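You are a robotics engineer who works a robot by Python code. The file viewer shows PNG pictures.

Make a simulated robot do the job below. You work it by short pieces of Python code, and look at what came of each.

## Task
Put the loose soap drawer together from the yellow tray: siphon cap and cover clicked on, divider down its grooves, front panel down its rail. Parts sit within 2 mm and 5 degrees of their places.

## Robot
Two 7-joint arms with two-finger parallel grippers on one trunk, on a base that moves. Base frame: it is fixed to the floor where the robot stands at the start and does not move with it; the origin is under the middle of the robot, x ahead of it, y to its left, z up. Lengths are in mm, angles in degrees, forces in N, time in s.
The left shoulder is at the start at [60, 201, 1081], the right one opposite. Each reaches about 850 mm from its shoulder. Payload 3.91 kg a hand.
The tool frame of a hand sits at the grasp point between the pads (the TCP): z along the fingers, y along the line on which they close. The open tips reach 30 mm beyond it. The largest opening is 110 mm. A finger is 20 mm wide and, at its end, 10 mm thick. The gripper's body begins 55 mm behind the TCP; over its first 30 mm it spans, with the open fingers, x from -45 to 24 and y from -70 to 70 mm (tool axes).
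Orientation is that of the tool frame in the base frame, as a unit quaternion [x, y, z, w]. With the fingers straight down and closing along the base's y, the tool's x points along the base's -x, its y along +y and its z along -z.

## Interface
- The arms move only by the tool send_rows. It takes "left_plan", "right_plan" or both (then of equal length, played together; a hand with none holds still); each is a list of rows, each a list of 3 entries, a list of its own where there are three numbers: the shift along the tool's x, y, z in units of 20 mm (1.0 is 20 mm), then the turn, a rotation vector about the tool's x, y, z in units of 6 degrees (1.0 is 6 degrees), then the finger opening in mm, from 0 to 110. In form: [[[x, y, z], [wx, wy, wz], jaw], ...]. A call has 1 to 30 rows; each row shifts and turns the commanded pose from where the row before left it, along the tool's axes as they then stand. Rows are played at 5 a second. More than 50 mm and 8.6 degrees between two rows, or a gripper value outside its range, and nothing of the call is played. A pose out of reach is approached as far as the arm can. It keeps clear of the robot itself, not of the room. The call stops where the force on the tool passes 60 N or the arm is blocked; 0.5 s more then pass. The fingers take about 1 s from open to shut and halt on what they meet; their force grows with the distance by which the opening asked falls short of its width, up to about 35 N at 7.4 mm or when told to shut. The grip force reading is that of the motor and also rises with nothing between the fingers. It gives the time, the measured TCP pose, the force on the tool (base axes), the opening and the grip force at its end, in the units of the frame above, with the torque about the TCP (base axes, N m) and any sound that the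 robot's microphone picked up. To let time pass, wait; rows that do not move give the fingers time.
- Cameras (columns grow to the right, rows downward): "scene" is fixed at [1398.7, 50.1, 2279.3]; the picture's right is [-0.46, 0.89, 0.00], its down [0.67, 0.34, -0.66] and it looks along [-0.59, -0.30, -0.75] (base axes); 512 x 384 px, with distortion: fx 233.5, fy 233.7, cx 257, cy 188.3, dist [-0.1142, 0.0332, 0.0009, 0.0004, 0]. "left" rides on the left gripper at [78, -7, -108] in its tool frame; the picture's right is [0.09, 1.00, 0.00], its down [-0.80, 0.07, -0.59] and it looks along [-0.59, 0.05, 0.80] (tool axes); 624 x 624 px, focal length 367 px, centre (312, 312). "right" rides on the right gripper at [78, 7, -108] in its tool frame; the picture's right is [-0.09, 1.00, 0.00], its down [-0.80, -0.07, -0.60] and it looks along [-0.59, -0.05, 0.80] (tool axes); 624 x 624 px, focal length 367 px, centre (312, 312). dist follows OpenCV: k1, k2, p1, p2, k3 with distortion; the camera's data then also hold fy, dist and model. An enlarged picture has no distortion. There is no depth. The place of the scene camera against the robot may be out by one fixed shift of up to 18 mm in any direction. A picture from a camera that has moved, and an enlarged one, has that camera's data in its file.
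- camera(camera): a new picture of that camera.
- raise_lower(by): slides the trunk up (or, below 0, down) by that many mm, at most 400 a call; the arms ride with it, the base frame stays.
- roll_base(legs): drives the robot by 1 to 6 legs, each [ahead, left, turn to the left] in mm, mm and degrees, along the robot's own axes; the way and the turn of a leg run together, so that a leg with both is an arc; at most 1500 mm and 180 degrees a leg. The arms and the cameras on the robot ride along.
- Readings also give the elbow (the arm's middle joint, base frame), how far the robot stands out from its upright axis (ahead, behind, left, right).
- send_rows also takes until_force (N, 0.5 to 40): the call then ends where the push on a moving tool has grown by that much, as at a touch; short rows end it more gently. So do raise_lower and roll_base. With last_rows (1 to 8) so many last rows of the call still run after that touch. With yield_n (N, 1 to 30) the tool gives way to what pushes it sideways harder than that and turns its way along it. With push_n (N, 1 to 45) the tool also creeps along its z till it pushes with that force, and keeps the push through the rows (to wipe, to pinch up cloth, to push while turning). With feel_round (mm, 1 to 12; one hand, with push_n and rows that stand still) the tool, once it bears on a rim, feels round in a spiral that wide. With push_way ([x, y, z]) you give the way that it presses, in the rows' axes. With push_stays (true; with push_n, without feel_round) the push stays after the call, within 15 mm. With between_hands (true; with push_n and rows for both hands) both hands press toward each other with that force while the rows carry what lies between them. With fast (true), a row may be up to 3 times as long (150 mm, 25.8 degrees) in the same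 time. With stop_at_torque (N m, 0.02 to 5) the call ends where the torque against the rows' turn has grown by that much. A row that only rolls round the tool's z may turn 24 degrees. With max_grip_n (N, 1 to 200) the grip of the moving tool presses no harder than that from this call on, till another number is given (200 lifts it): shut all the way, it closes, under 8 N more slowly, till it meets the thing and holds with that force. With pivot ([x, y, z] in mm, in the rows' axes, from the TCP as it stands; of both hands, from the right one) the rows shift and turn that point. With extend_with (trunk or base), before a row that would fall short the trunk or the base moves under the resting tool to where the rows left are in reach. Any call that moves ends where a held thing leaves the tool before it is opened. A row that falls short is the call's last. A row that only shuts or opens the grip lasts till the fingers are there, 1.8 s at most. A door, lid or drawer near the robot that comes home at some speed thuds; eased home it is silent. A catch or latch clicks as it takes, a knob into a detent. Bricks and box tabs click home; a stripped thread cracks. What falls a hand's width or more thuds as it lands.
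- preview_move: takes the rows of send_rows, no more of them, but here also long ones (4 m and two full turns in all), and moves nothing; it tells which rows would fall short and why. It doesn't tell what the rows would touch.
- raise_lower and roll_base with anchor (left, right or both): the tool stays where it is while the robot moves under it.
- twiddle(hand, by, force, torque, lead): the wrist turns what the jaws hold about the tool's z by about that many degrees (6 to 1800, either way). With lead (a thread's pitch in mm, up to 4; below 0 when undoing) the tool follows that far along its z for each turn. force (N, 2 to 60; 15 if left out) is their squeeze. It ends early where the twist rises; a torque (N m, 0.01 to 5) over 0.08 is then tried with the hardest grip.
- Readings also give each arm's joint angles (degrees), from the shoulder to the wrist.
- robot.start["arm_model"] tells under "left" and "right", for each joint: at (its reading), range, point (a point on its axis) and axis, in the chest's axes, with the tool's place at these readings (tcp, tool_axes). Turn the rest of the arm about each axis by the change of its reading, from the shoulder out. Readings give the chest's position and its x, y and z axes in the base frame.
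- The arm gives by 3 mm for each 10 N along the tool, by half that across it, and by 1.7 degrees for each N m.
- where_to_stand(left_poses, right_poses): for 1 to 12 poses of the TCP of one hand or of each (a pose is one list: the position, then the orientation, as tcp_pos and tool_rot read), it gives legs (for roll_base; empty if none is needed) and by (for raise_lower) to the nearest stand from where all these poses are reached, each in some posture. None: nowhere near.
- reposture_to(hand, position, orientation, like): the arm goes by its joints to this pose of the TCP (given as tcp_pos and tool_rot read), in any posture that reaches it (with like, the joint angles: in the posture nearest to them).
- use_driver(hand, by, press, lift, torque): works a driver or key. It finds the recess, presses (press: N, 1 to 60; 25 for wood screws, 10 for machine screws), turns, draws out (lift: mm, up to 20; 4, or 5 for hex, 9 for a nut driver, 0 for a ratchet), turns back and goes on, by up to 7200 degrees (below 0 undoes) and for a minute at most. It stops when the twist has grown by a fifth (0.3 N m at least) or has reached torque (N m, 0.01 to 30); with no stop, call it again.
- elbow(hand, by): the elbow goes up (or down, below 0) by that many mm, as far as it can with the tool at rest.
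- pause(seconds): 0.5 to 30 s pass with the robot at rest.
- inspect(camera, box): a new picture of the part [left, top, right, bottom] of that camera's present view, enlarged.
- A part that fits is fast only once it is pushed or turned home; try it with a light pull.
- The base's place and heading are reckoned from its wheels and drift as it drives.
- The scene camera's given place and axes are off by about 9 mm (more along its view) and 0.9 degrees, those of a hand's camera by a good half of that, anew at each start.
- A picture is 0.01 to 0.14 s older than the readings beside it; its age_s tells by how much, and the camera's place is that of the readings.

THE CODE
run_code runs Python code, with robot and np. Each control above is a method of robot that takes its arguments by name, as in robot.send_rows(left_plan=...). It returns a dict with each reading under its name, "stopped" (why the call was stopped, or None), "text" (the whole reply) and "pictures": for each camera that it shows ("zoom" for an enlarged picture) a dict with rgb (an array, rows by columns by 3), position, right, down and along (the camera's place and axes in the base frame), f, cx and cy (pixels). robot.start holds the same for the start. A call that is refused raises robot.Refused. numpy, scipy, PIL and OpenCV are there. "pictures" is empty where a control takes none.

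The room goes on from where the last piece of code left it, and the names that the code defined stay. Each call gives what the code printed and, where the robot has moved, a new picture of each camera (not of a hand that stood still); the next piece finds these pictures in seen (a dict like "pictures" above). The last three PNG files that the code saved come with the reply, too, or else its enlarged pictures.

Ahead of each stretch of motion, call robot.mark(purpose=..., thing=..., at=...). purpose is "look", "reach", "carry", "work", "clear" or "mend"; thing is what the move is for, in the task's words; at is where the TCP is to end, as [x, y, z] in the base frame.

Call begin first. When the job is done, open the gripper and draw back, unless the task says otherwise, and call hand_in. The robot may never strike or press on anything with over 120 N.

Request:
begin()

```text
The code runs in /workdir/runs/start0.
clock: 0.0
left_tcp_pos: [189.3, 565.0, 1158.5]
left_tool_rot: [0.0, 1.0, -0.001, 0.0]
left_force: [-0.6, 0.1, -0.3]
left_wrist_torque: [0.04, 0.07, 0.01]
left_grip_width: 110.2
left_grasp_force: 0.1
left_joint angles: [55.2, -5.4, -6.1, 85.5, -10.1, 82.2, -61.5]
left_elbow: [43.5, 290.7, 1407.3]
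right_tcp_pos: [308.2, -2.2, 1120.0]
right_tool_rot: [0.0, 1.0, -0.002, -0.001]
right_force: [-0.2, 0.6, 0.3]
right_wrist_torque: [0.02, -0.01, -0.01]
right_grip_width: 110.0
right_grasp_force: 0.0
right_joint angles: [-40.9, 17.3, 8.0, 104.0, -16.0, 75.0, 55.2]
right_elbow: [140.1, -246.8, 1406.8]
trunk travel left (down, up): [-525.0, 65.0]
robot x, y, heading: [-3.2, 2.1, 0.1]
stands out: [361.0, 287.0, 635.0, 318.0]
chest position: [0.8, 0.7, 1082.4]
chest axes: [[1.0, 0.0, -0.0008], [0.0, 1.0, -0.001], [0.0008, 0.001, 1.0]]
at 0 s; pictures: scene, right, left
```

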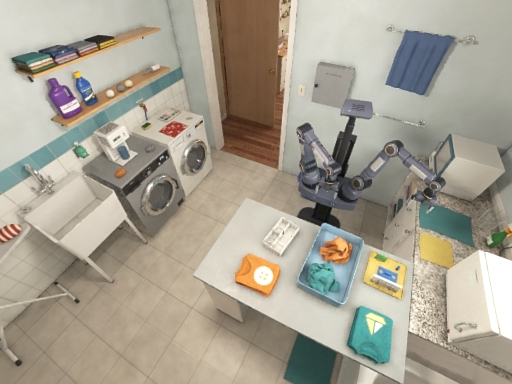

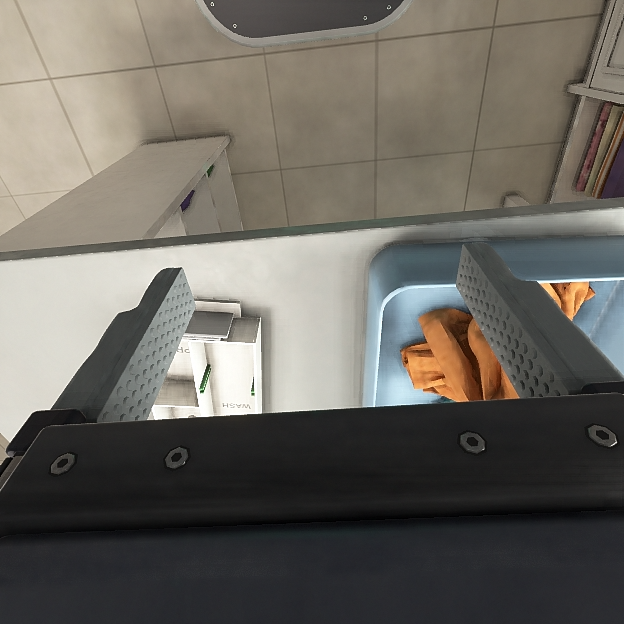

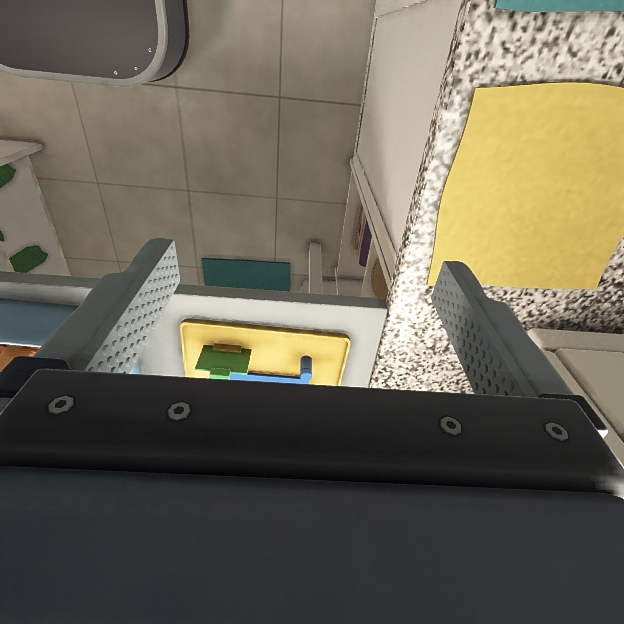

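```python
print(robot.start.keys())
for k,v in robot.start['pictures'].items():
    print(k,{a:b for a,b in v.items() if a!='rgb'})
print(robot.start['arm_model'])
a=robot.inspect(camera='scene',box=[250,205,314,269])
b=robot.inspect(camera='scene',box=[352,240,416,304])
c=robot.inspect(camera='scene',box=[180,170,440,384])
print(a['text'])
print({k:v for k,v in a['pictures']['zoom'].items() if k!='rgb'}, a['pictures']['zoom']['rgb'].shape)
```

```text
dict_keys(['stopped', 'text', 'clock', 'left_tcp_pos', 'left_tool_rot', 'left_force', 'left_wrist_torque', 'left_grip_width', 'left_grasp_force', 'left_joint angles', 'left_elbow', 'right_tcp_pos', 'right_tool_rot', 'right_force', 'right_wrist_torque', 'right_grip_width', 'right_grasp_force', 'right_joint angles', 'right_elbow', 'trunk travel left (down, up)', 'robot x, y, heading', 'stands out', 'chest position', 'chest axes', 'pictures', 'arm_model'])
scene {'position': array([1398.7,   50.1, 2279.3]), 'right': array([-0.4584,  0.8888,  0.    ]), 'down': array([ 0.666 ,  0.3435, -0.6622]), 'along': array([-0.5885, -0.3035, -0.7493]), 'f': 233.5, 'cx': 257.0, 'cy': 188.3, 'fy': 233.7, 'dist': array([-0.1142,  0.0332,  0.0009,  0.0004,  0.    ]), 'model': 'radial', 'age_s': 0.045}
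right {'position': array([ 230.8,    5.2, 1229.3]), 'right': array([ 0.0883,  0.9961, -0.0024]), 'down': array([ 0.8026, -0.0698,  0.5925]), 'along': array([ 0.59  , -0.0541, -0.8056]), 'f': 367.0, 'cx': 312.0, 'cy': 312.0, 'age_s': 0.048}
left {'position': array([ 111.2,  557.7, 1266. ]), 'right': array([-0.0894,  0.996 , -0.0021]), 'down': array([0.8011, 0.0732, 0.5941]), 'along': array([ 0.5919,  0.0513, -0.8043]), 'f': 367.0, 'cx': 312.0, 'cy': 312.0, 'age_s': 0.044}
{'left': {'at': [55.22, -5.43, -6.07, 85.5, -10.13, 82.25, -61.55], 'range': [[-129.0, 129.0], [-84.0, 118.0], [-147.0, 147.0], [2.0, 152.0], [-164.0, 164.0], [-115.0, 115.0], [-172.0, 172.0]], 'point': [[59.2, 145.3, -150.8], [59.1, 200.4, 0.5], [53.6, 227.5, 98.0], [40.6, 290.7, 325.6], [87.7, 377.7, 312.3], [187.9, 562.6, 283.9], [188.0, 562.6, 213.9]], 'axis': [[-0.0008, 0.342, 0.9397], [-0.8212, 0.536, -0.1958], [0.0548, -0.2674, -0.9621], [-0.8767, 0.4484, -0.1745], [-0.4722, -0.8713, 0.1337], [-0.8792, 0.4765, -0.0003], [-0.0008, -0.0009, 1.0]], 'slides': [False, False, False, False, False, False, False], 'tcp': [188.1, 562.8, 78.9], 'tool_axes': [[-1.0, 0.0001, -0.0008], [0.0001, 1.0, 0.0009], [0.0008, 0.0009, -1.0]]}, 'right': {'at': [-40.9, 17.27, 8.03, 103.96, -15.96, 74.97, 55.22], 'range': [[-129.0, 129.0], [-84.0, 118.0], [-147.0, 147.0], [2.0, 152.0], [-164.0, 164.0], [-115.0, 115.0], [-172.0, 172.0]], 'point': [[59.2, -147.1, -151.1], [59.1, -202.5, 0.1], [81.8, -217.2, 97.8], [134.7, -251.7, 325.8], [189.7, -172.5, 300.0], [306.6, -4.1, 245.3], [306.6, -4.0, 175.3]], 'axis': [[0.0008, 0.3438, -0.9391], [-0.655, 0.7098, 0.2593], [0.2236, -0.1458, 0.9637], [-0.7494, 0.6066, 0.2656], [0.5509, 0.7936, -0.2582], [-0.8215, 0.5702, 0.0], [0.0007, 0.0011, -1.0]], 'slides': [False, False, False,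 False, False, False, False], 'tcp': [306.7, -3.9, 40.3], 'tool_axes': [[-1.0, -0.0001, -0.0007], [-0.0001, 1.0, 0.0011], [0.0007, 0.0011, -1.0]]}}
5.87 times; it has an f, cx and cy of its own
{'position': array([1398.7,   50.1, 2279.3]), 'right': array([-0.4584,  0.8888,  0.    ]), 'down': array([ 0.666 ,  0.3435, -0.6622]), 'along': array([-0.5885, -0.3035, -0.7493]), 'f': 1369.7, 'cx': 106.5, 'cy': -98.1, 'age_s': 0.045} (384, 512, 3)
at 0 s; pictures: 002_zoom.png, 003_zoom.png, 004_zoom.png
```

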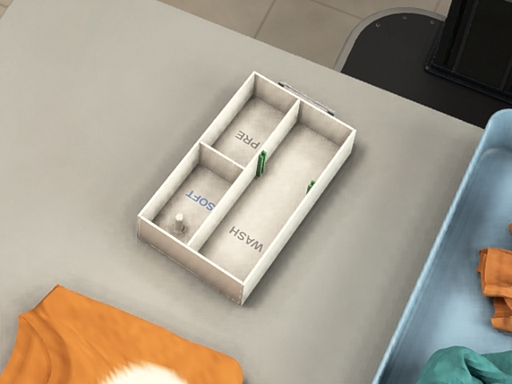

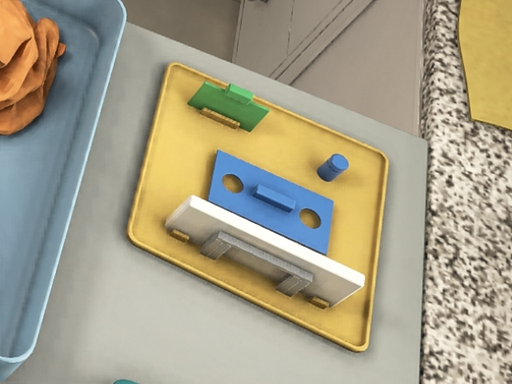

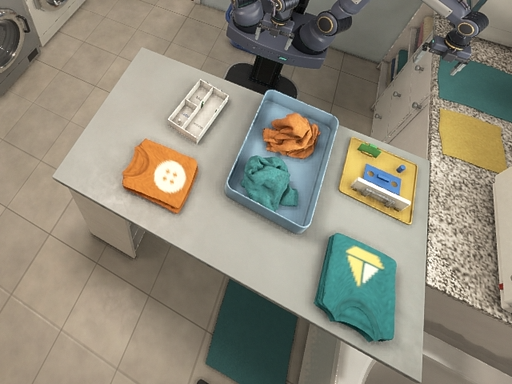

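```python
import cv2
from PIL import Image
S={}
S['drawer']=a['pictures']['zoom']; S['tray']=b['pictures']['zoom']
d=robot.inspect(camera='right',box=[140,280,290,430])
e=robot.inspect(camera='left',box=[170,270,360,420])
print(d['pictures']['zoom']['rgb'].shape)
S['r0']=d['pictures']['zoom']; S['l0']=e['pictures']['zoom']
```

```text
(624, 624, 3)
at 0 s; pictures: 005_zoom.png, 006_zoom.png
```

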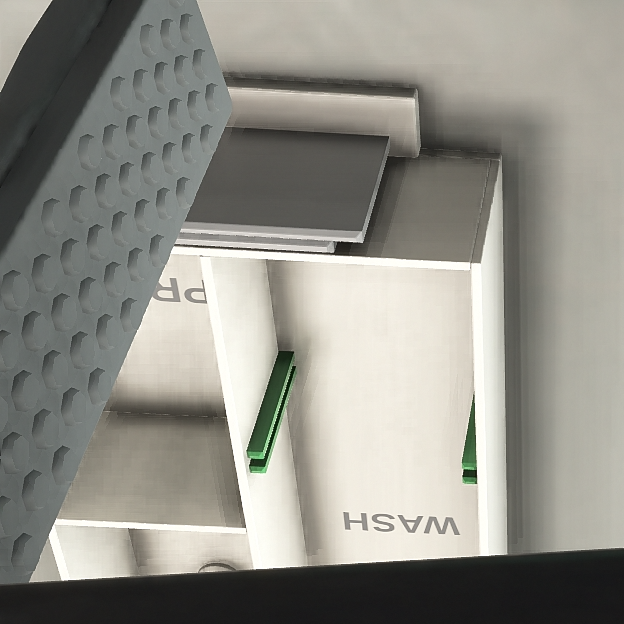

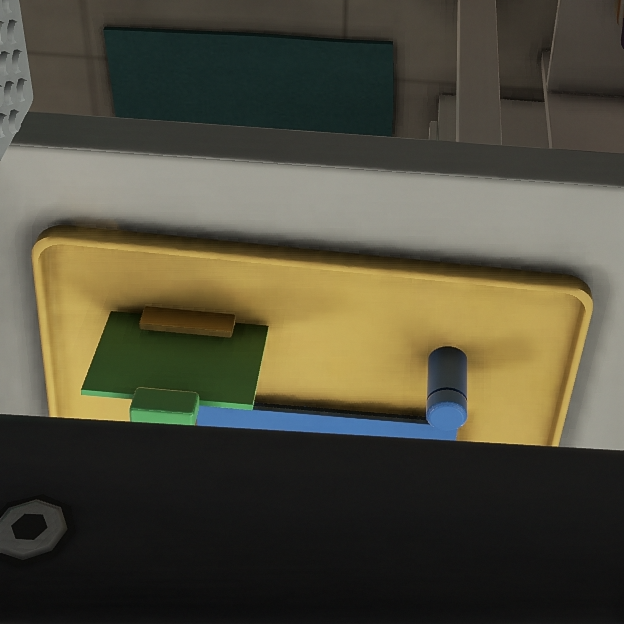

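```python
from scipy.spatial.transform import Rotation as Rot
def ray(p,u,v):
    if 'dist' in p and p.get('dist') is not None:
        K=np.array([[p['f'],0,p['cx']],[0,p.get('fy',p['f']),p['cy']],[0,0,1]])
        x,y=cv2.undistortPoints(np.array([[[u,v]]],float),K,np.array(p['dist']))[0,0]
    else:
        x=(u-p['cx'])/p['f']; y=(v-p['cy'])/p['f']
    d=np.array(p['along'])+x*np.array(p['right'])+y*np.array(p['down'])
    return np.array(p['position'],float), d/np.linalg.norm(d)
def onz(p,u,v,z):
    o,d=ray(p,u,v); return o+d*(z-o[2])/d[2]
def proj(p,X):
    X=np.array(X,float)-p['position']; z=X@p['along']
    return np.stack([p['cx']+p['f']*(X@p['right'])/z, p['cy']+p['f']*(X@p['down'])/z],-1)
def tri(*obs):
    A=np.zeros((3,3));b=np.zeros(3);rs=[]
    for p,u,v in obs:
        o,d=ray(p,u,v);M=np.eye(3)-np.outer(d,d);A+=M;b+=M@o;rs.append((o,M))
    X=np.linalg.solve(A,b)
    return X,[round(float(np.linalg.norm(M@(X-o))),1) for o,M in rs]
def up(p,box,k,name):
    l,t,r,b=box
    im=cv2.resize(p['rgb'][t:b,l:r],None,fx=k,fy=k,interpolation=cv2.INTER_CUBIC)
    Image.fromarray(im).save(name)
np.set_printoptions(precision=1,suppress=True)
up(S['drawer'],(120,50,380,320),3.5,'a.png')
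up(S['tray'],(120,50,400,360),3.2,'b.png')
print(tri((S['drawer'],354,130),(S['r0'],481,264)))
print(tri((S['drawer'],299,100),(S['r0'],207,256)))
print(tri((S['drawer'],245,168),(S['r0'],246,531)))
print(tri((S['tray'],338,162),(S['l0'],446,415)))
print(tri((S['tray'],388,153),(S['l0'],589,288)))
print(tri((S['tray'],171,64),(S['l0'],39,236)))
```

```text
(array([505.1, -86. , 908.6]), [0.6, 0.6])
(array([ 495.6, -159.8,  908.6]), [0.8, 0.8])
(array([ 609.9, -179.9,  909.8]), [0.8, 0.8])
(array([495.5, 586.7, 901.3]), [4.5, 4.5])
(array([441.3, 644.8, 874.8]), [6.2, 6.2])
(array([436.4, 411.4, 870.9]), [4.4, 4.4])
at 0 s; pictures: a.png, b.png
```

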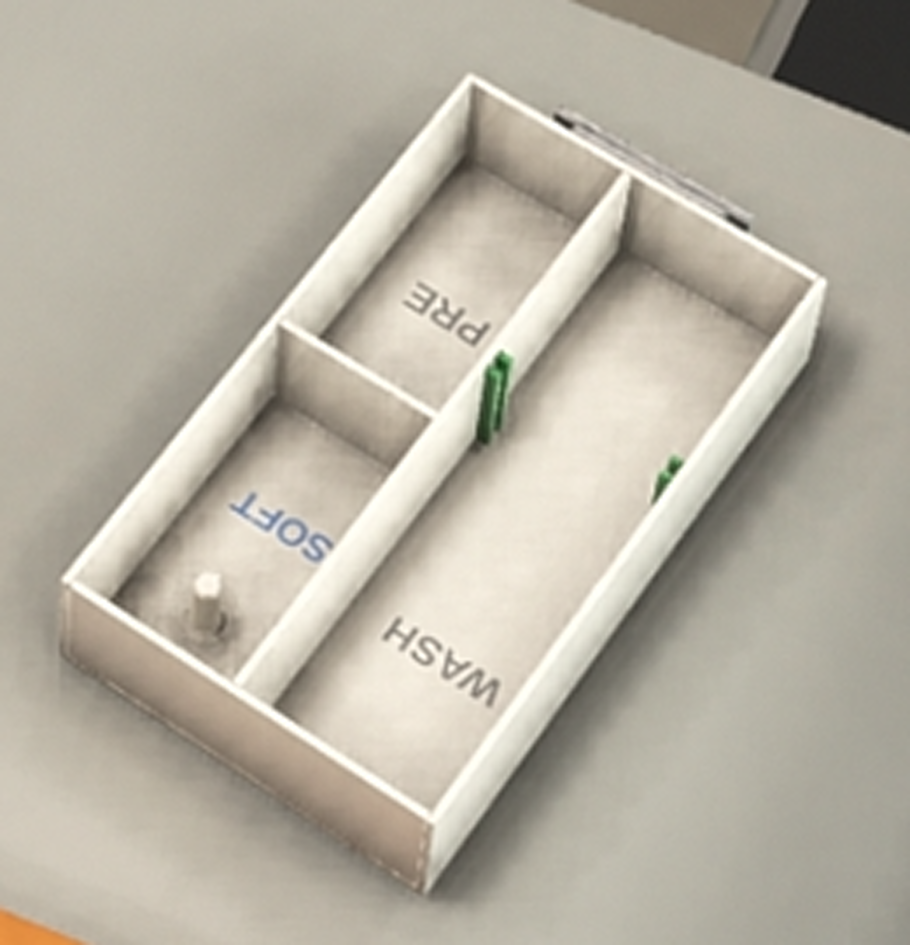

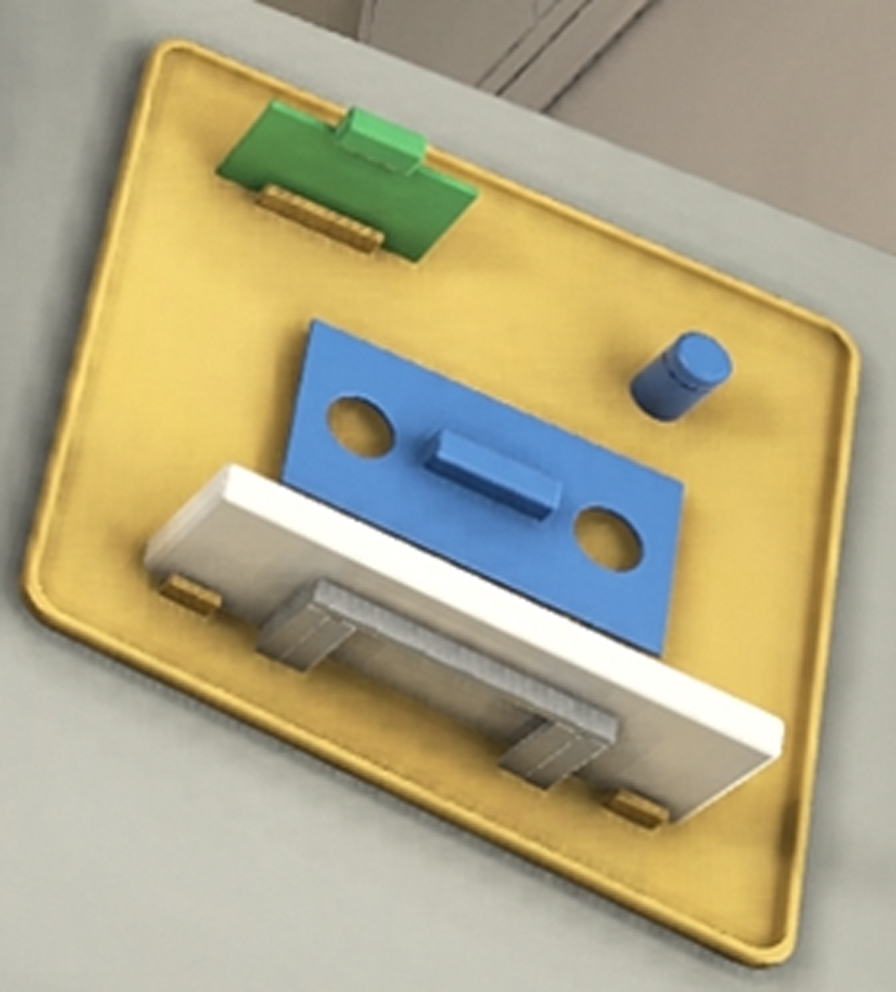

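```python
sc=robot.start['pictures']['scene']; R0=robot.start['pictures']['right']; L0=robot.start['pictures']['left']
D=S['drawer'];T=S['tray']
def dpx(u,v): return (120+(u+.5)/3.5-.5,50+(v+.5)/3.5-.5)
def tpx(u,v): return (120+(u+.5)/3.2-.5,50+(v+.5)/3.2-.5)
for n,uv in dict(FR=(471,76),FM=(629,175),FL=(823,280),BL=(432,818),BM=(238,686),BR=(66,581),MR=(281,322),MM=(437,417)).items():
    print(n,onz(D,*dpx(*uv),908.6))
for z in (850,855,860): print('bottom',z,onz(D,*dpx(428,890),z),onz(D,*dpx(63,655),z))
for z in (885,895): print('tube',onz(D,*dpx(208,583),z))
for z in (857,862): print('tube base',onz(D,*dpx(208,628),z))
for n,uv,z in [('cap base',(657,394),860),('cap top',(704,358),905),('cov',(314,319),870),('cov',(683,484),870),('cov',(661,656),870),('div',(218,174),860),('div',(418,262),860),('divtop',(273,100),905),('divtop',(478,187),905),('pan',(146,565),860),('pan',(672,824),860),('pantop',(226,498),925),('pantop',(780,752),925)]:
    print(n,onz(T,*tpx(*uv),z))
print('table edge',onz(R0,312,228,858),onz(R0,20,258,858),onz(L0,300,301,858))
print('base front',onz(R0,312,30,200),onz(R0,312,30,150),onz(L0,170,40,200))
f=robot.inspect(camera='scene',box=[270,90,450,250])
g=robot.inspect(camera='scene',box=[290,215,375,310])
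S['robot']=f['pictures']['zoom'];S['basket']=g['pictures']['zoom']
```

```text
FR [ 482.6 -222.2  908.6]
FM [ 495.2 -158.8  908.6]
FL [504.2 -85.9 908.6]
BL [ 740.  -124.9  908.6]
BM [ 727.2 -196.4  908.6]
BR [ 719.2 -260.3  908.6]
MR [ 601.5 -239.4  908.6]
MM [ 610.7 -179.3  908.6]
bottom 850 [ 734.8 -123.8  850. ] [ 714.7 -262.5  850. ]
bottom 855 [ 737.1 -123.2  855. ] [ 717.1 -261.4  855. ]
bottom 860 [ 739.4 -122.6  860. ] [ 719.4 -260.3  860. ]
tube [ 687.1 -224.6  885. ]
tube [ 692.2 -222.7  895. ]
tube base [ 687.6 -223.2  857. ]
tube base [ 690.1 -222.2  862. ]
cap base [488.9 595.4 860. ]
cap top [496.6 591.5 905. ]
cov [522.3 480.1 870. ]
cov [525.3 602.4 870. ]
cov [591.4 600.7 870. ]
div [474.6 444.  860. ]
div [476.4 513.8 860. ]
divtop [465.3 444.9 905. ]
divtop [466.4 514.7 905. ]
pan [634.5 443.5 860. ]
pan [642.4 612.5 860. ]
pantop [634.4 445.6 925. ]
pantop [637.6 615.7 925. ]
table edge [391.1  -9.8 858. ] [ 398.2 -343.4  858. ] [394.5 565.9 858. ]
base front [209.    4.8 200. ] [207.9   4.8 150. ] [139.3 224.9 200. ]
at 0 s; pictures: 007_zoom.png, 008_zoom.png
```

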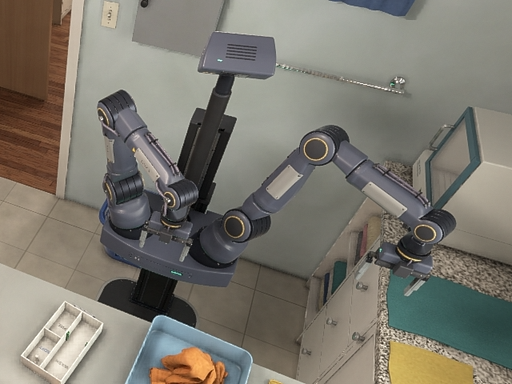

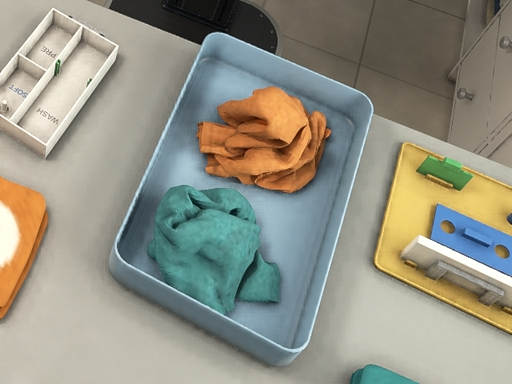

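```python
Rb=S['robot']
for z in (880,900,930):
    print(z,[onz(Rb,u,v,z) for u,v in [(105,235),(140,257),(185,268),(225,272),(237,262)]])
print('basket', tri((S['basket'],213,33),(R0,385,292)))
def Rdown(yaw):  # fingers down, yaw about base z from standard
    return Rot.from_euler('z',yaw,degrees=True)*Rot.from_quat([0,1,0,0])
def pose(p,yaw): return list(map(float,p))+list(map(float,Rdown(yaw).as_quat()))
for yw in (90,-90):
    P=[pose([492,592,890],0),pose([555,540,875],yw),pose([470,480,910],yw),pose([637,530,915],yw),pose([690,-223,910],-9),pose([690,-223,1000],-9),pose([590,-135,915],yw-9),pose([475,-152,915],yw-9),pose([637,530,1030],yw)]
    try:
        r=robot.where_to_stand(left_poses=P); print(yw,r['text'])
    except Exception as ex: print(ex)
```

```text
880 [array([ 131.3, -212.3,  880. ]), array([172.5, -67.5, 880. ]), array([148.8,  84.9, 880. ]), array([103.4, 210.7, 880. ]), array([ 39.9, 238.4, 880. ])]
900 [array([ 149.4, -208.6,  900. ]), array([190.1, -65.9, 900. ]), array([166.6,  84.4, 900. ]), array([121.9, 208.4, 900. ]), array([ 59.4, 235.7, 900. ])]
930 [array([ 176.6, -202.9,  930. ]), array([216.4, -63.3, 930. ]), array([193.4,  83.7, 930. ]), array([149.7, 205. , 930. ]), array([ 88.5, 231.7, 930. ])]
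basket (array([423.8,  57.7, 942.1]), [1.8, 1.8])
90 legs: [[75.0, 75.0, 0.0], [0.0, 0.0, -60.0]]
by: 0.0
-90 legs: [[75.0, 75.0, 0.0], [0.0, 0.0, -60.0]]
by: 0.0
at 0 s; pictures: scene
```

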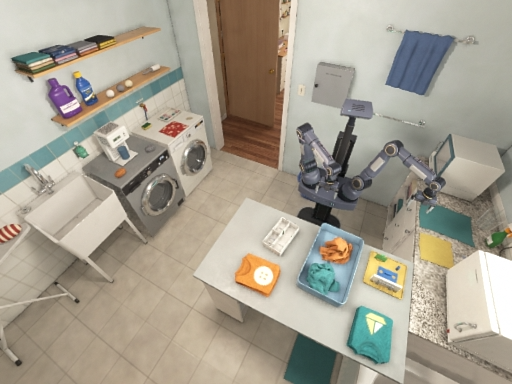

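```python
ST={}
PICS=[]
def upd(r):
    for k,v in r.items():
        if k not in('pictures','text'): ST[k]=v
    return r
upd(robot.start)
def cur(h): return np.array(ST[h+'_tcp_pos'],float), Rot.from_quat(ST[h+'_tool_rot'])
def brief(r,hs=('left',)):
    upd(r)
    print('t',r.get('clock'),'stopped',r.get('stopped'))
    for h in hs:
        p,R=cur(h); z=R.apply([0,0,1]); x=R.apply([-1,0,0])
        print(h,p,'yaw %.2f'%np.degrees(np.arctan2(x[1],x[0])),'lean %.2f %.2f'%tuple(np.degrees(np.arcsin(z[:2]))),'F',ST[h+'_force'],'T',ST[h+'_wrist_torque'],'w',ST[h+'_grip_width'],'g',ST[h+'_grasp_force'],'J',ST[h+'_joint angles'])
    for k in r:
        if 'sound' in k or 'hear' in k: print(k,r[k])
robot.mark(purpose='reach',thing='siphon cap',at=[558,447,1158])
r=robot.roll_base(legs=[[142,45,-25]])
print(r['text']); upd(r)
```

```text
clock: 6.1
left_tcp_pos: [519.2, 468.6, 1156.9]
left_tool_rot: [0.191, 0.982, -0.001, -0.001]
left_force: [-0.7, -0.2, 0.1]
left_wrist_torque: [0.01, -0.04, -0.02]
left_grip_width: 110.2
left_grasp_force: 0.1
left_joint angles: [55.2, -5.4, -6.1, 85.5, -10.1, 82.3, -61.6]
left_elbow: [279.9, 269.8, 1408.0]
right_tcp_pos: [416.6, -101.6, 1119.8]
right_tool_rot: [0.191, 0.982, -0.001, -0.001]
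right_force: [-0.1, 0.4, 0.1]
right_wrist_torque: [-0.01, 0.02, 0.01]
right_grip_width: 110.0
right_grasp_force: 0.1
right_joint angles: [-40.9, 17.3, 8.0, 104.0, -15.9, 75.0, 55.3]
right_elbow: [164.6, -271.2, 1408.6]
trunk travel left (down, up): [-525.0, 65.0]
robot x, y, heading: [133.8, 14.3, -21.8]
stands out: [360.0, 287.0, 635.0, 318.0]
chest position: [132.9, 17.5, 1081.0]
chest axes: [[0.9271, -0.3749, -0.0008], [0.3749, 0.9271, -0.001], [0.0011, 0.0006, 1.0]]
stops so far: 1
stopped in leg 1: the robot was blocked (the scanner: something stands in the base's way); the commanded pose is now the measured one
at 6 s; pictures: scene, right, left
```

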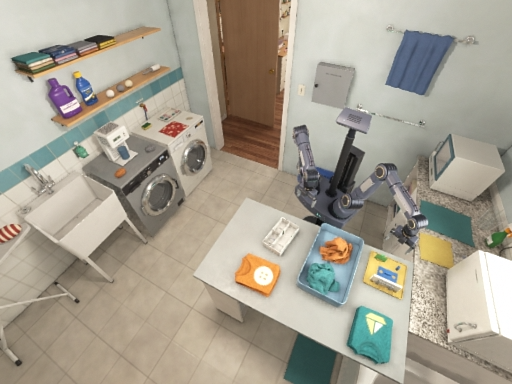

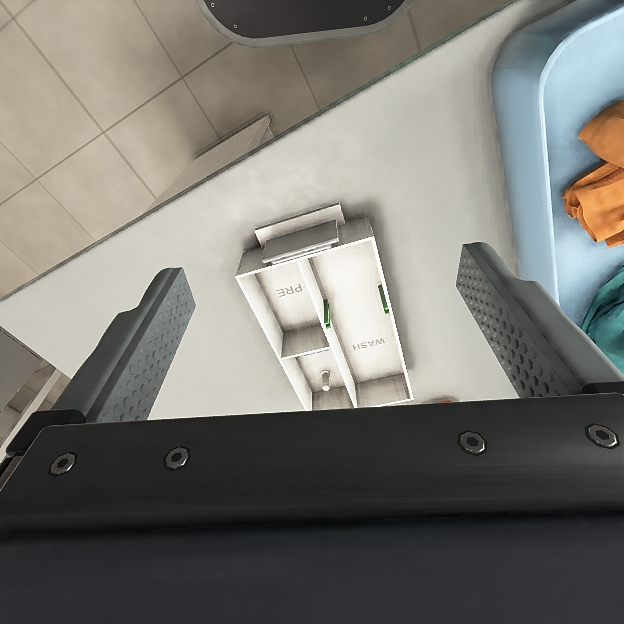

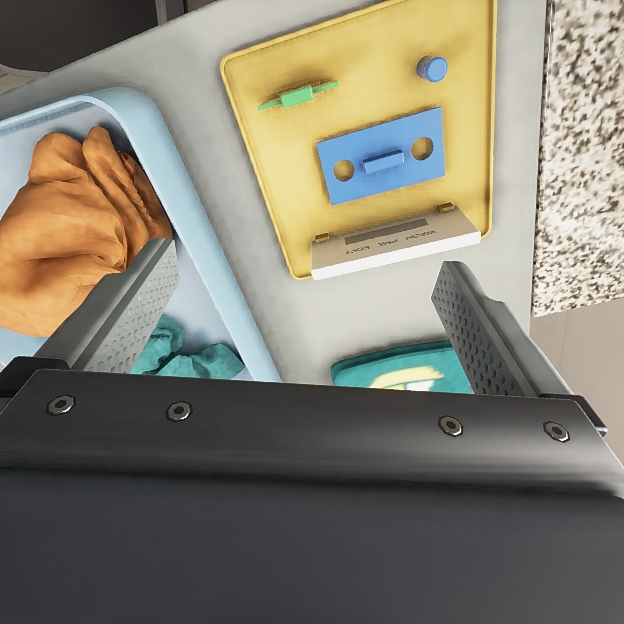

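```python
def snap(h,box,name):
    r=robot.inspect(camera=h,box=list(box)); p=r['pictures']['zoom']
    if h!='scene':
        p['tcp'],p['R']=cur(h)
    S[name]=p; return p
S['R1']=seen['right'];S['L1']=seen['left']
for n,h in (('R1','right'),('L1','left')): S[n]['tcp'],S[n]['R']=cur(h)
snap('right',[215,195,435,415],'r1')
snap('left',[240,30,500,290],'l1')
snap('right',[235,190,360,315],'r1a')
```

```text
at 6 s; pictures: 014_zoom.png, 015_zoom.png, 016_zoom.png
```

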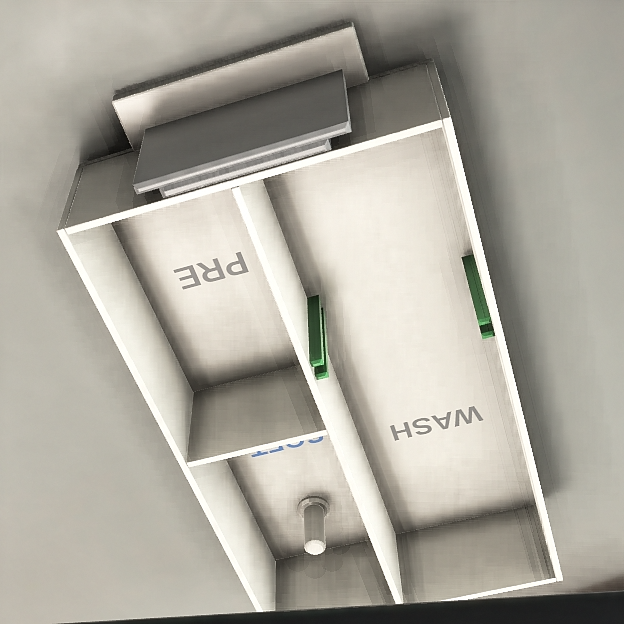

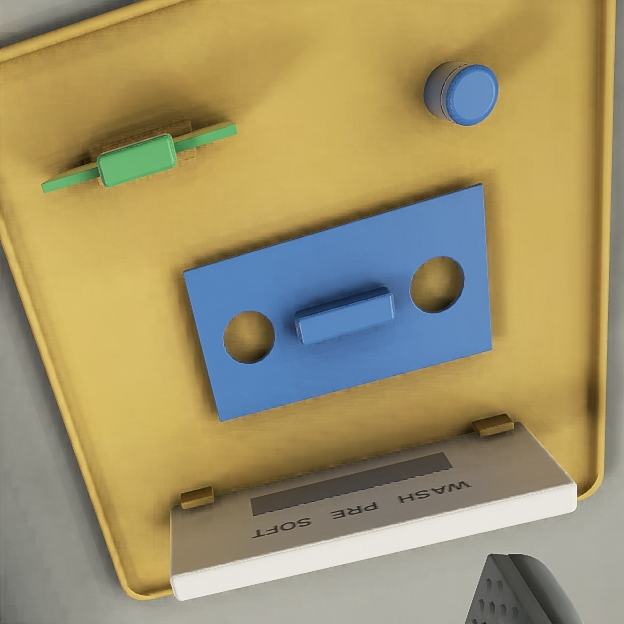

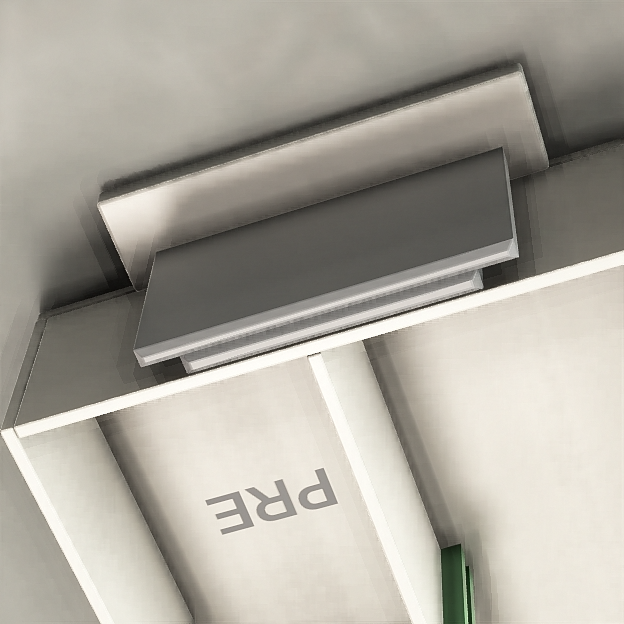

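```python
l0,l1,r0,r1=S['l0'],S['l1'],S['r0'],S['r1']
print('cap top',tri((l0,446.5,415),(l1,472,95)))
print('div top -y',tri((l0,81,393),(l1,43,188)))
print('div top +y',tri((l0,253,407),(l1,236,129)))
print('cover corner',tri((l0,458,426),(l1,482,185)))
print('FL',tri((r0,481,264),(r1,447,123)))
print('FM',tri((r0,207,256),(r1,236,187)))
print('MM',tri((r0,246,531),(r1,328,432)))
print('MR',tri((r0,55,522),(r1,188,465)))
print('ledge',tri((r0,417,89),(r1,353,25)))
print('rail',tri((r0,362,241),(r1,351,131)))
print('groove',tri((r0,263,457),(r1,324,364)))
for n,uv in dict(FR=(59,231),FL=(449,118),BL=(563,581),MR=(186,465),tube=(315,547)).items():
    print(n,[onz(r1,*uv,z) for z in (890,905,910)])
print('tube base',[onz(r1,314,507,z) for z in (855,860,865)])
for n,uv,zs in [('capL',(446,95),(900,905,910)),('capR',(498,95),(900,905,910)),('c1',(184,271),(865,875)),('c2',(482,185),(865,875)),('c3',(492,350),(865,875)),('c4',(220,421),(865,875)),('h1',(249,337),(865,875)),('h2',(437.5,285),(865,875)),('p1',(172,576),(920,930)),('p2',(576,483),(920,930)),('p3',(577,510),(920,930)),('p4',(177,601),(920,930))]:
    print(n,[onz(l1,*uv,z) for z in zs])
```

```text
cap top (array([493.9, 583.6, 901.4]), [1.1, 1.1])
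div top -y (array([475.5, 433.8, 919.3]), [0.9, 0.9])
div top +y (array([478.3, 502.7, 918.4]), [0.7, 0.7])
cover corner (array([528.4, 591.2, 875. ]), [1.0, 1.0])
FL (array([504.9, -84.4, 909.6]), [0.9, 0.9])
FM (array([ 492.4, -157.2,  913.3]), [1.2, 1.2])
MM (array([ 606.5, -177.1,  913.9]), [1.8, 1.8])
MR (array([ 598.4, -237.3,  912.3]), [1.6, 1.6])
ledge (array([ 477.1, -103.6,  862.3]), [1.7, 1.7])
rail (array([ 491.3, -113.8,  912.9]), [1.4, 1.4])
groove (array([ 577.3, -164.8,  909.8]), [1.7, 1.7])
FR [array([ 490., -231.,  890.]), array([ 483.7, -223.7,  905. ]), array([ 481.6, -221.3,  910. ])]
FL [array([513.8, -83.4, 890. ]), array([506.4, -82.6, 905. ]), array([503.9, -82.4, 910. ])]
BL [array([ 767.6, -123.2,  890. ]), array([ 749. , -120.7,  905. ]), array([ 742.8, -119.9,  910. ])]
MR [array([ 616.5, -248.8,  890. ]), array([ 604.6, -240.7,  905. ]), array([ 600.6, -238. ,  910. ])]
tube [array([ 690.7, -220.8,  890. ]), array([ 675.5, -214. ,  905. ]), array([ 670.4, -211.7,  910. ])]
tube base [array([ 699.2, -224.3,  855. ]), array([ 694.5, -222.2,  860. ]), array([ 689.8, -220.1,  865. ])]
capL [array([491.7, 576.4, 900. ]), array([491.1, 575.2, 905. ]), array([490.5, 574.1, 910. ])]
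capR [array([497. , 593.7, 900. ]), array([496.3, 592.3, 905. ]), array([495.6, 590.9, 910. ])]
c1 [array([526.6, 471.2, 865. ]), array([524.6, 471.7, 875. ])]
c2 [array([530.8, 594.8, 865. ]), array([528.7, 592.2, 875. ])]
c3 [array([597.8, 593.1, 865. ]), array([594.1, 590.5, 875. ])]
c4 [array([593.8, 468.8, 865. ]), array([590.1, 469.4, 875. ])]
h1 [array([560.9, 491. , 865. ]), array([558., 491., 875.])]
h2 [array([563.5, 573.1, 865. ]), array([560.5, 571.1, 875. ])]
p1 [array([636.4, 432.5, 920. ]), array([631. , 434.2, 930. ])]
p2 [array([643. , 608.3, 920. ]), array([637.4, 604.9, 930. ])]
p3 [array([656. , 608.3, 920. ]), array([649.9, 604.9, 930. ])]
p4 [array([649.7, 430.8, 920. ]), array([643.9, 432.6, 930. ])]
at 6 s; pictures: none, as the robot has not moved
```

```python
from scipy.spatial.transform import Slerp
def blend(pts,rad):
    pts=[np.array(p,float) for p in pts]; out=[pts[0]]
    for i in range(1,len(pts)-1):
        a,b,c=pts[i-1],pts[i],pts[i+1]
        r_=rad[i-1] if hasattr(rad,'__len__') else rad
        la=np.linalg.norm(a-b); lc=np.linalg.norm(c-b)
        ra=min(r_,la*(1 if i==1 else .5)); rc=min(r_,lc*(1 if i==len(pts)-2 else .5))
        p0=b+(a-b)/la*ra; p2=b+(c-b)/lc*rc
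        for t in np.linspace(0,1,25): out.append((1-t)**2*p0+2*t*(1-t)*b+t*t*p2)
    out.append(pts[-1]); return np.array(out)
def ease(t,a=.3):
    t=np.asarray(t,float); g=np.linspace(0,1,401)
    v=np.minimum(1,np.minimum(g/a,(1-g)/a)); v=np.sin(v*np.pi/2); s=np.concatenate([[0],np.cumsum((v[1:]+v[:-1])/2)]); s/=s[-1]
    return np.interp(t,g,s)
def torows(p,R,poses,jaws):
    rows=[]
    for (q,Q),j in zip(poses,jaws):
        sh=R.inv().apply(q-p)/20; w=np.degrees((R.inv()*Q).as_rotvec())/6
        rows.append([[float(x) for x in sh],[float(x) for x in w],float(j)]); p,R=q,Q
    return rows
def plan(h,pts,Rend,jaw,jaw0=None,n=None,rad=60,rwin=(0,1),jwin=(0,.6),vmax=46,start=None):
    p,R=start if start is not None else cur(h)
    C=blend([p]+list(pts),rad); L=np.concatenate([[0],np.cumsum(np.linalg.norm(np.diff(C,axis=0),axis=1))])
    if Rend is None: Rend=R
    sl=Slerp([0,1],Rot.concatenate([R,Rend]))
    for N in ([n] if n else range(2,31)):
        t=np.arange(1,N+1)/N; s=ease(t)
        P=np.stack([np.interp(s*L[-1],L,C[:,k]) for k in range(3)],1)
        sr=ease(np.clip((t-rwin[0])/(rwin[1]-rwin[0]),0,1),.2)
        Q=sl(np.clip(sr,0,1))
        J=[jaw]*N if jaw0 is None else jaw0+(jaw-jaw0)*np.clip((t-jwin[0])/(jwin[1]-jwin[0]),0,1)
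        rows=torows(p,R,[(P[i],Q[i]) for i in range(N)],J)
        if max(np.linalg.norm(r_[0]) for r_ in rows)*20<=vmax and max(np.linalg.norm(r_[1]) for r_ in rows)*6<=8.3: break
    return rows
def Rtilt(yaw,tilt):
    return Rot.from_euler('z',yaw,degrees=True)*Rot.from_euler('y',-tilt,degrees=True)*Rot.from_quat([0,1,0,0])
print(Rtilt(64,35).apply([0,0,1])*100)
rp=plan('right',[[515,-368,1075]],Rtilt(64,35),110)
lp=plan('left',[[494,583.6,1040],[494,583.6,975]],Rdown(-9.3),44,jaw0=110,n=len(rp))
print(len(rp))
print(robot.preview_move(left_plan=lp,right_plan=rp)['text'])
```

```text
[ 25.1  51.6 -81.9]
13
every row is in reach
at 6 s; pictures: scene
```

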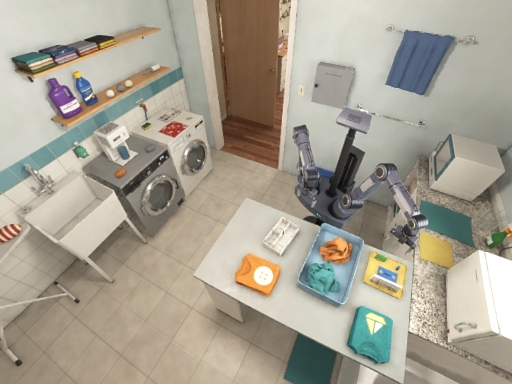

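```python
snap('right',[270,300,385,415],'r1b')
snap('right',[300,225,415,340],'r1c')
snap('left',[395,35,470,110],'l1cap')
snap('left',[250,50,350,150],'l1div')
snap('left',[310,85,455,230],'l1cov')
snap('left',[305,150,485,330],'l1pan')
snap('left',[130,215,234,319],'lfL')
snap('left',[400,230,504,334],'lfR')
robot.mark(purpose='reach',thing='siphon cap',at=[494,584,975])
r=robot.send_rows(left_plan=lp,right_plan=rp)
brief(r,('left','right'))
print(r['text'])
```

```text
t 9.8 stopped None
left [492.9 582.7 977.2] yaw -9.40 lean -0.10 0.12 F [0.3, 0.9, 0.1] T [-0.01, -0.05, -0.02] w 43.9 g 0.1 J [67.5, 17.2, -17.7, 86.6, 3.5, 56.9, -72.3]
right [ 514.8 -367.  1077. ] yaw 63.79 lean 14.59 31.24 F [-0.3, -0.1, 0.0] T [0.03, 0.01, 0.02] w 110.0 g 0.0 J [13.5, 24.9, 6.8, 85.7, 13.2, 69.7, -98.3]
clock: 9.8
left_tcp_pos: [492.9, 582.7, 977.2]
left_tool_rot: [0.082, 0.997, 0.001, -0.001]
left_force: [0.3, 0.9, 0.1]
left_wrist_torque: [-0.01, -0.05, -0.02]
left_grip_width: 43.9
left_grasp_force: 0.1
left_joint angles: [67.5, 17.2, -17.7, 86.6, 3.5, 56.9, -72.3]
left_elbow: [370.7, 345.9, 1353.6]
right_tcp_pos: [514.8, -367.0, 1077.0]
right_tool_rot: [-0.504, 0.809, 0.161, 0.256]
right_force: [-0.3, -0.1, 0.0]
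right_wrist_torque: [0.03, 0.01, 0.02]
right_grip_width: 110.0
right_grasp_force: 0.0
right_joint angles: [13.5, 24.9, 6.8, 85.7, 13.2, 69.7, -98.3]
right_elbow: [189.3, -369.4, 1358.2]
left joints allow a turn about the tool's z of: [110.0, -280.0]
right joints allow a turn about the tool's z of: [290.0, -80.0]
trunk travel left (down, up): [-525.0, 65.0]
robot x, y, heading: [133.8, 14.3, -21.8]
stands out: [569.0, 287.0, 721.0, 399.0]
chest position: [132.1, 16.0, 1080.7]
chest axes: [[0.9271, -0.3749, -0.0012], [0.3749, 0.9271, -0.0007], [0.0013, 0.0002, 1.0]]
stops so far: 1
at 10 s; pictures: scene, right, left, 024_zoom.png, 025_zoom.png, 026_zoom.png
```

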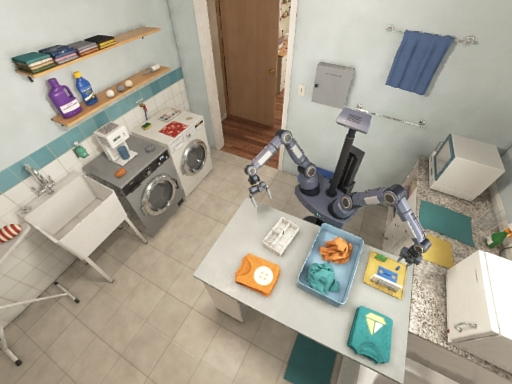

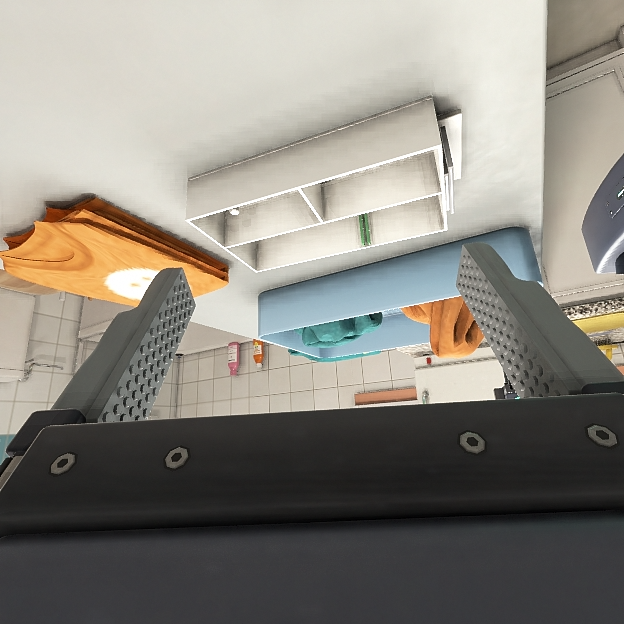

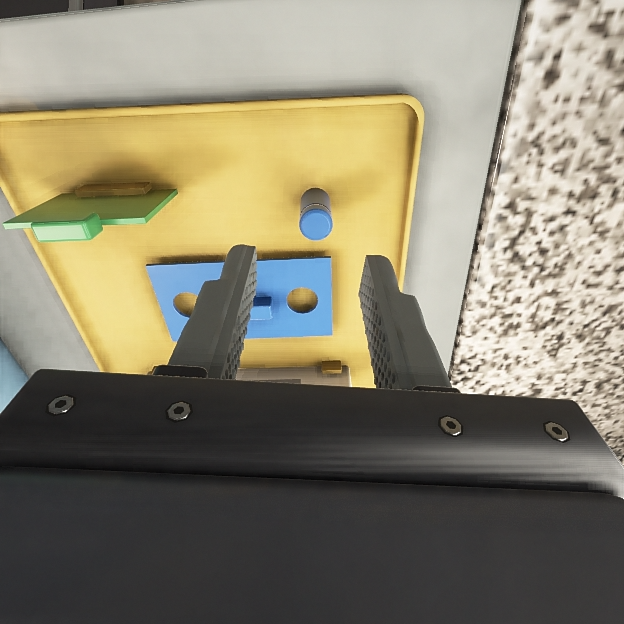

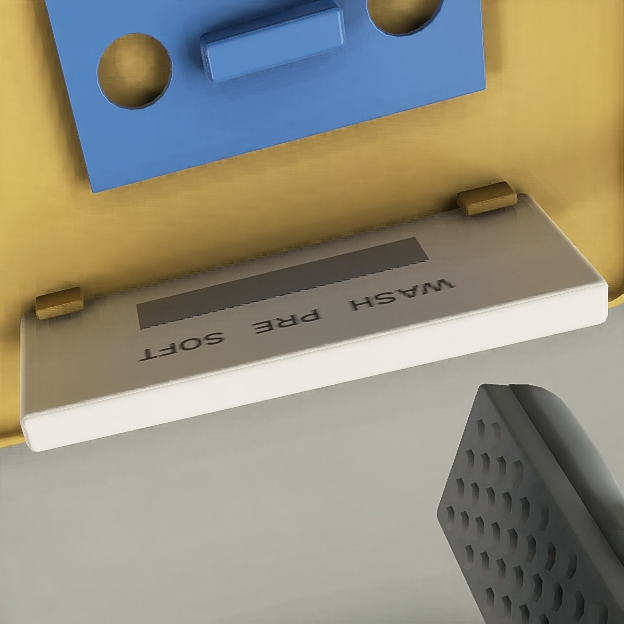

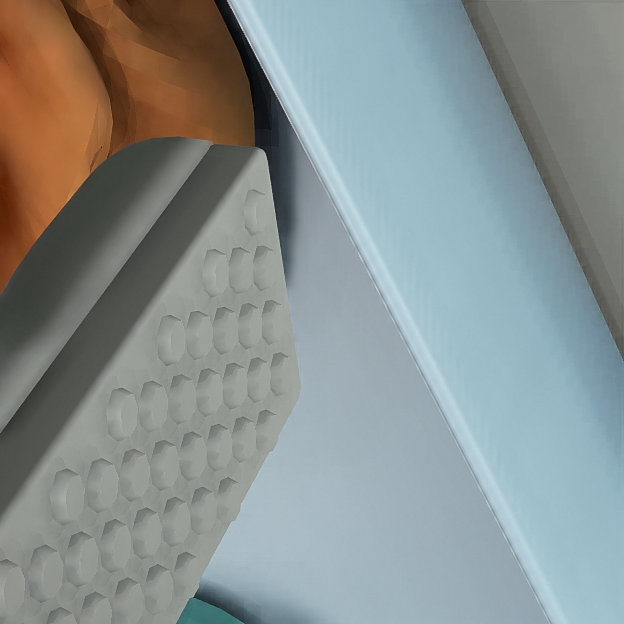

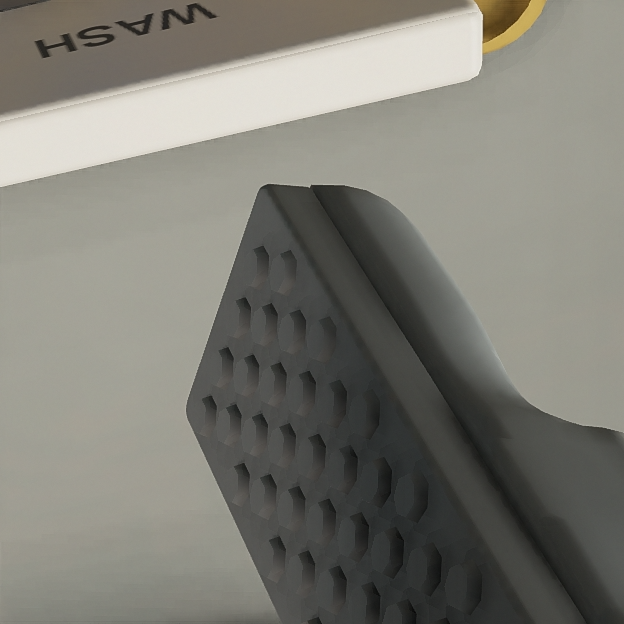

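```python
S['R2']=seen['right'];S['L2']=seen['left']
for n,h in (('R2','right'),('L2','left')): S[n]['tcp'],S[n]['R']=cur(h)
snap('right',[175,140,335,300],'r2a')
snap('right',[330,85,490,245],'r2b')
snap('left',[135,190,345,400],'l2cov')
snap('left',[0,120,190,310],'l2div')
snap('left',[235,175,395,335],'l2cap')
```

```text
at 10 s; pictures: 031_zoom.png, 032_zoom.png, 033_zoom.png
```

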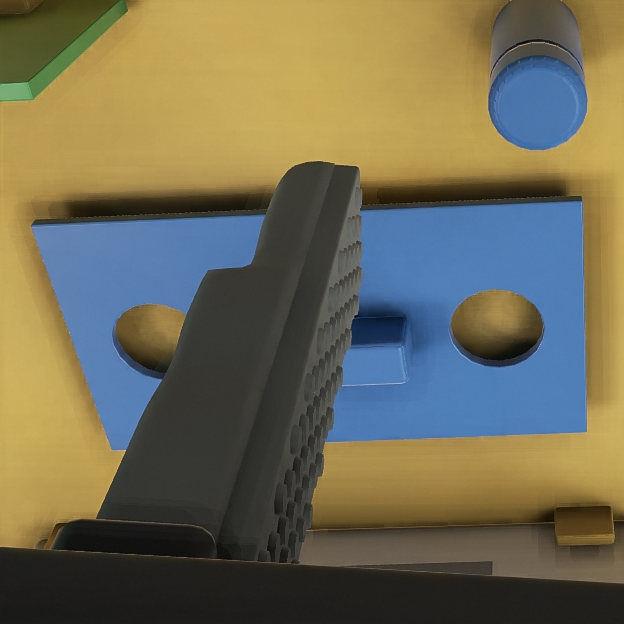

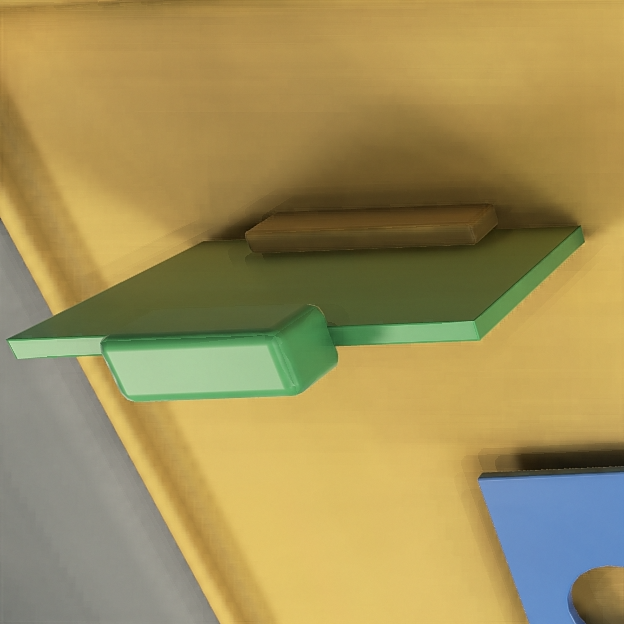

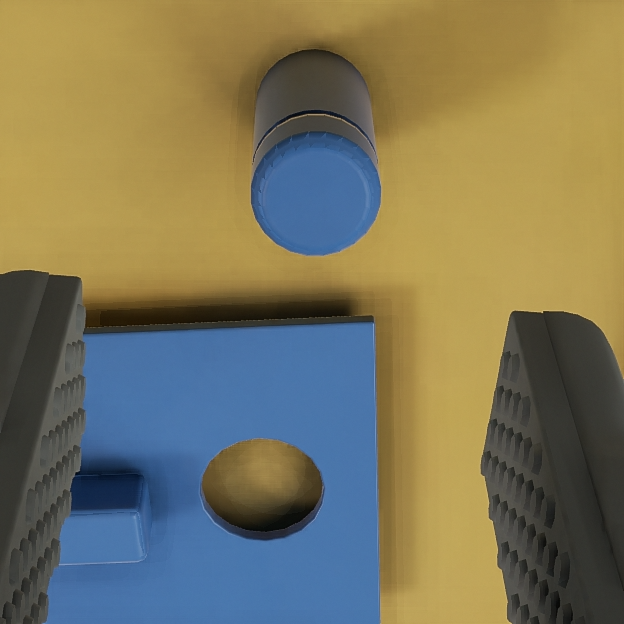

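```python
from scipy.optimize import least_squares
def camtool(p):
    Ri=p['R'].inv()
    return Ri.apply(p['position']-p['tcp']), Ri.apply(np.array([p['right'],p['down'],p['along']])).T
np.set_printoptions(precision=3)
for n in ('L1','L2','R1','R2'): print(n,*camtool(S[n]))
np.set_printoptions(precision=1)
def tp(p,X): return p['tcp']+p['R'].apply(X)
for n,X,uv in [('lfL',(10,-55.1,30),(265,147)),('lfL',(-10,-55.1,30),(301,394)),('lfR',(10,55.1,30),(263,184)),('lfR',(-10,55.1,30),(185,410)),('l2cap',(10,-21.95,30),(83,277)),('l2cap',(10,21.95,30),(512,311)),('l2cap',(-10,21.95,30),(481,466))]:
    p=S[n]; o,d=ray(p,*uv); o=p['R'].inv().apply(o-p['tcp']); d=p['R'].inv().apply(d)
    print(n,proj(p,tp(p,X)),uv,o+d*(30-o[2])/d[2])
print('cap',tri((S['l1'],473,95),(S['l2cap'],317,199)))
print('c1',tri((S['l1'],184,271),(S['l2cov'],31,225)))
print('c2',tri((S['l1'],482,185),(S['l2cov'],582,201)))
print('c3',tri((S['l1'],492,350),(S['l2cov'],586,432)))
print('c4',tri((S['l1'],220,421),(S['l2cov'],111,450)))
print('d1',tri((S['l1'],42,184),(S['l2div'],7,339)))
print('d2',tri((S['l1'],237,134),(S['l2div'],479,339)))
```

```text
L1 [  76.566   -6.335 -110.165] [[ 0.088 -0.801 -0.592]
 [ 0.996  0.07   0.053]
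 [-0.    -0.595  0.804]]
L2 [  78.017   -6.298 -108.144] [[ 0.088 -0.8   -0.593]
 [ 0.996  0.071  0.052]
 [ 0.001 -0.595  0.804]]
R1 [  77.372    6.61  -108.194] [[-0.088 -0.801 -0.592]
 [ 0.996 -0.071 -0.051]
 [-0.001 -0.594  0.804]]
R2 [  79.386    5.013 -109.36 ] [[-0.087 -0.802 -0.59 ]
 [ 0.996 -0.071 -0.051]
 [-0.001 -0.593  0.806]]
lfL [290.2  89. ] (265, 147) [  5.5 -57.4  30. ]
lfL [325.1 343.7] (301, 394) [-14.5 -57.4  30. ]
lfR [256.  127.5] (263, 184) [ 5.7 56.9 30. ]
lfR [177.3 364.2] (185, 410) [-14.1  56.9  30. ]
l2cap [ 95.8 259.5] (83, 277) [  7.9 -23.3  30. ]
l2cap [508.4 293. ] (512, 311) [ 7.9 22.7 30. ]
l2cap [478.1 449.5] (481, 466) [-12.2  22.6  30. ]
cap (array([494.5, 585.4, 900.2]), [0.1, 0.1])
c1 (array([524.7, 471.7, 874.1]), [0.0, 0.0])
c2 (array([529.3, 593. , 871.8]), [0.1, 0.1])
c3 (array([594.9, 591.1, 872.5]), [0.1, 0.1])
c4 (array([590.6, 469.3, 873.6]), [0.0, 0.0])
d1 (array([474.5, 434.3, 916.8]), [0.1, 0.1])
d2 (array([480.1, 503.3, 916.2]), [0.1, 0.1])
at 10 s; pictures: none, as the robot has not moved
```

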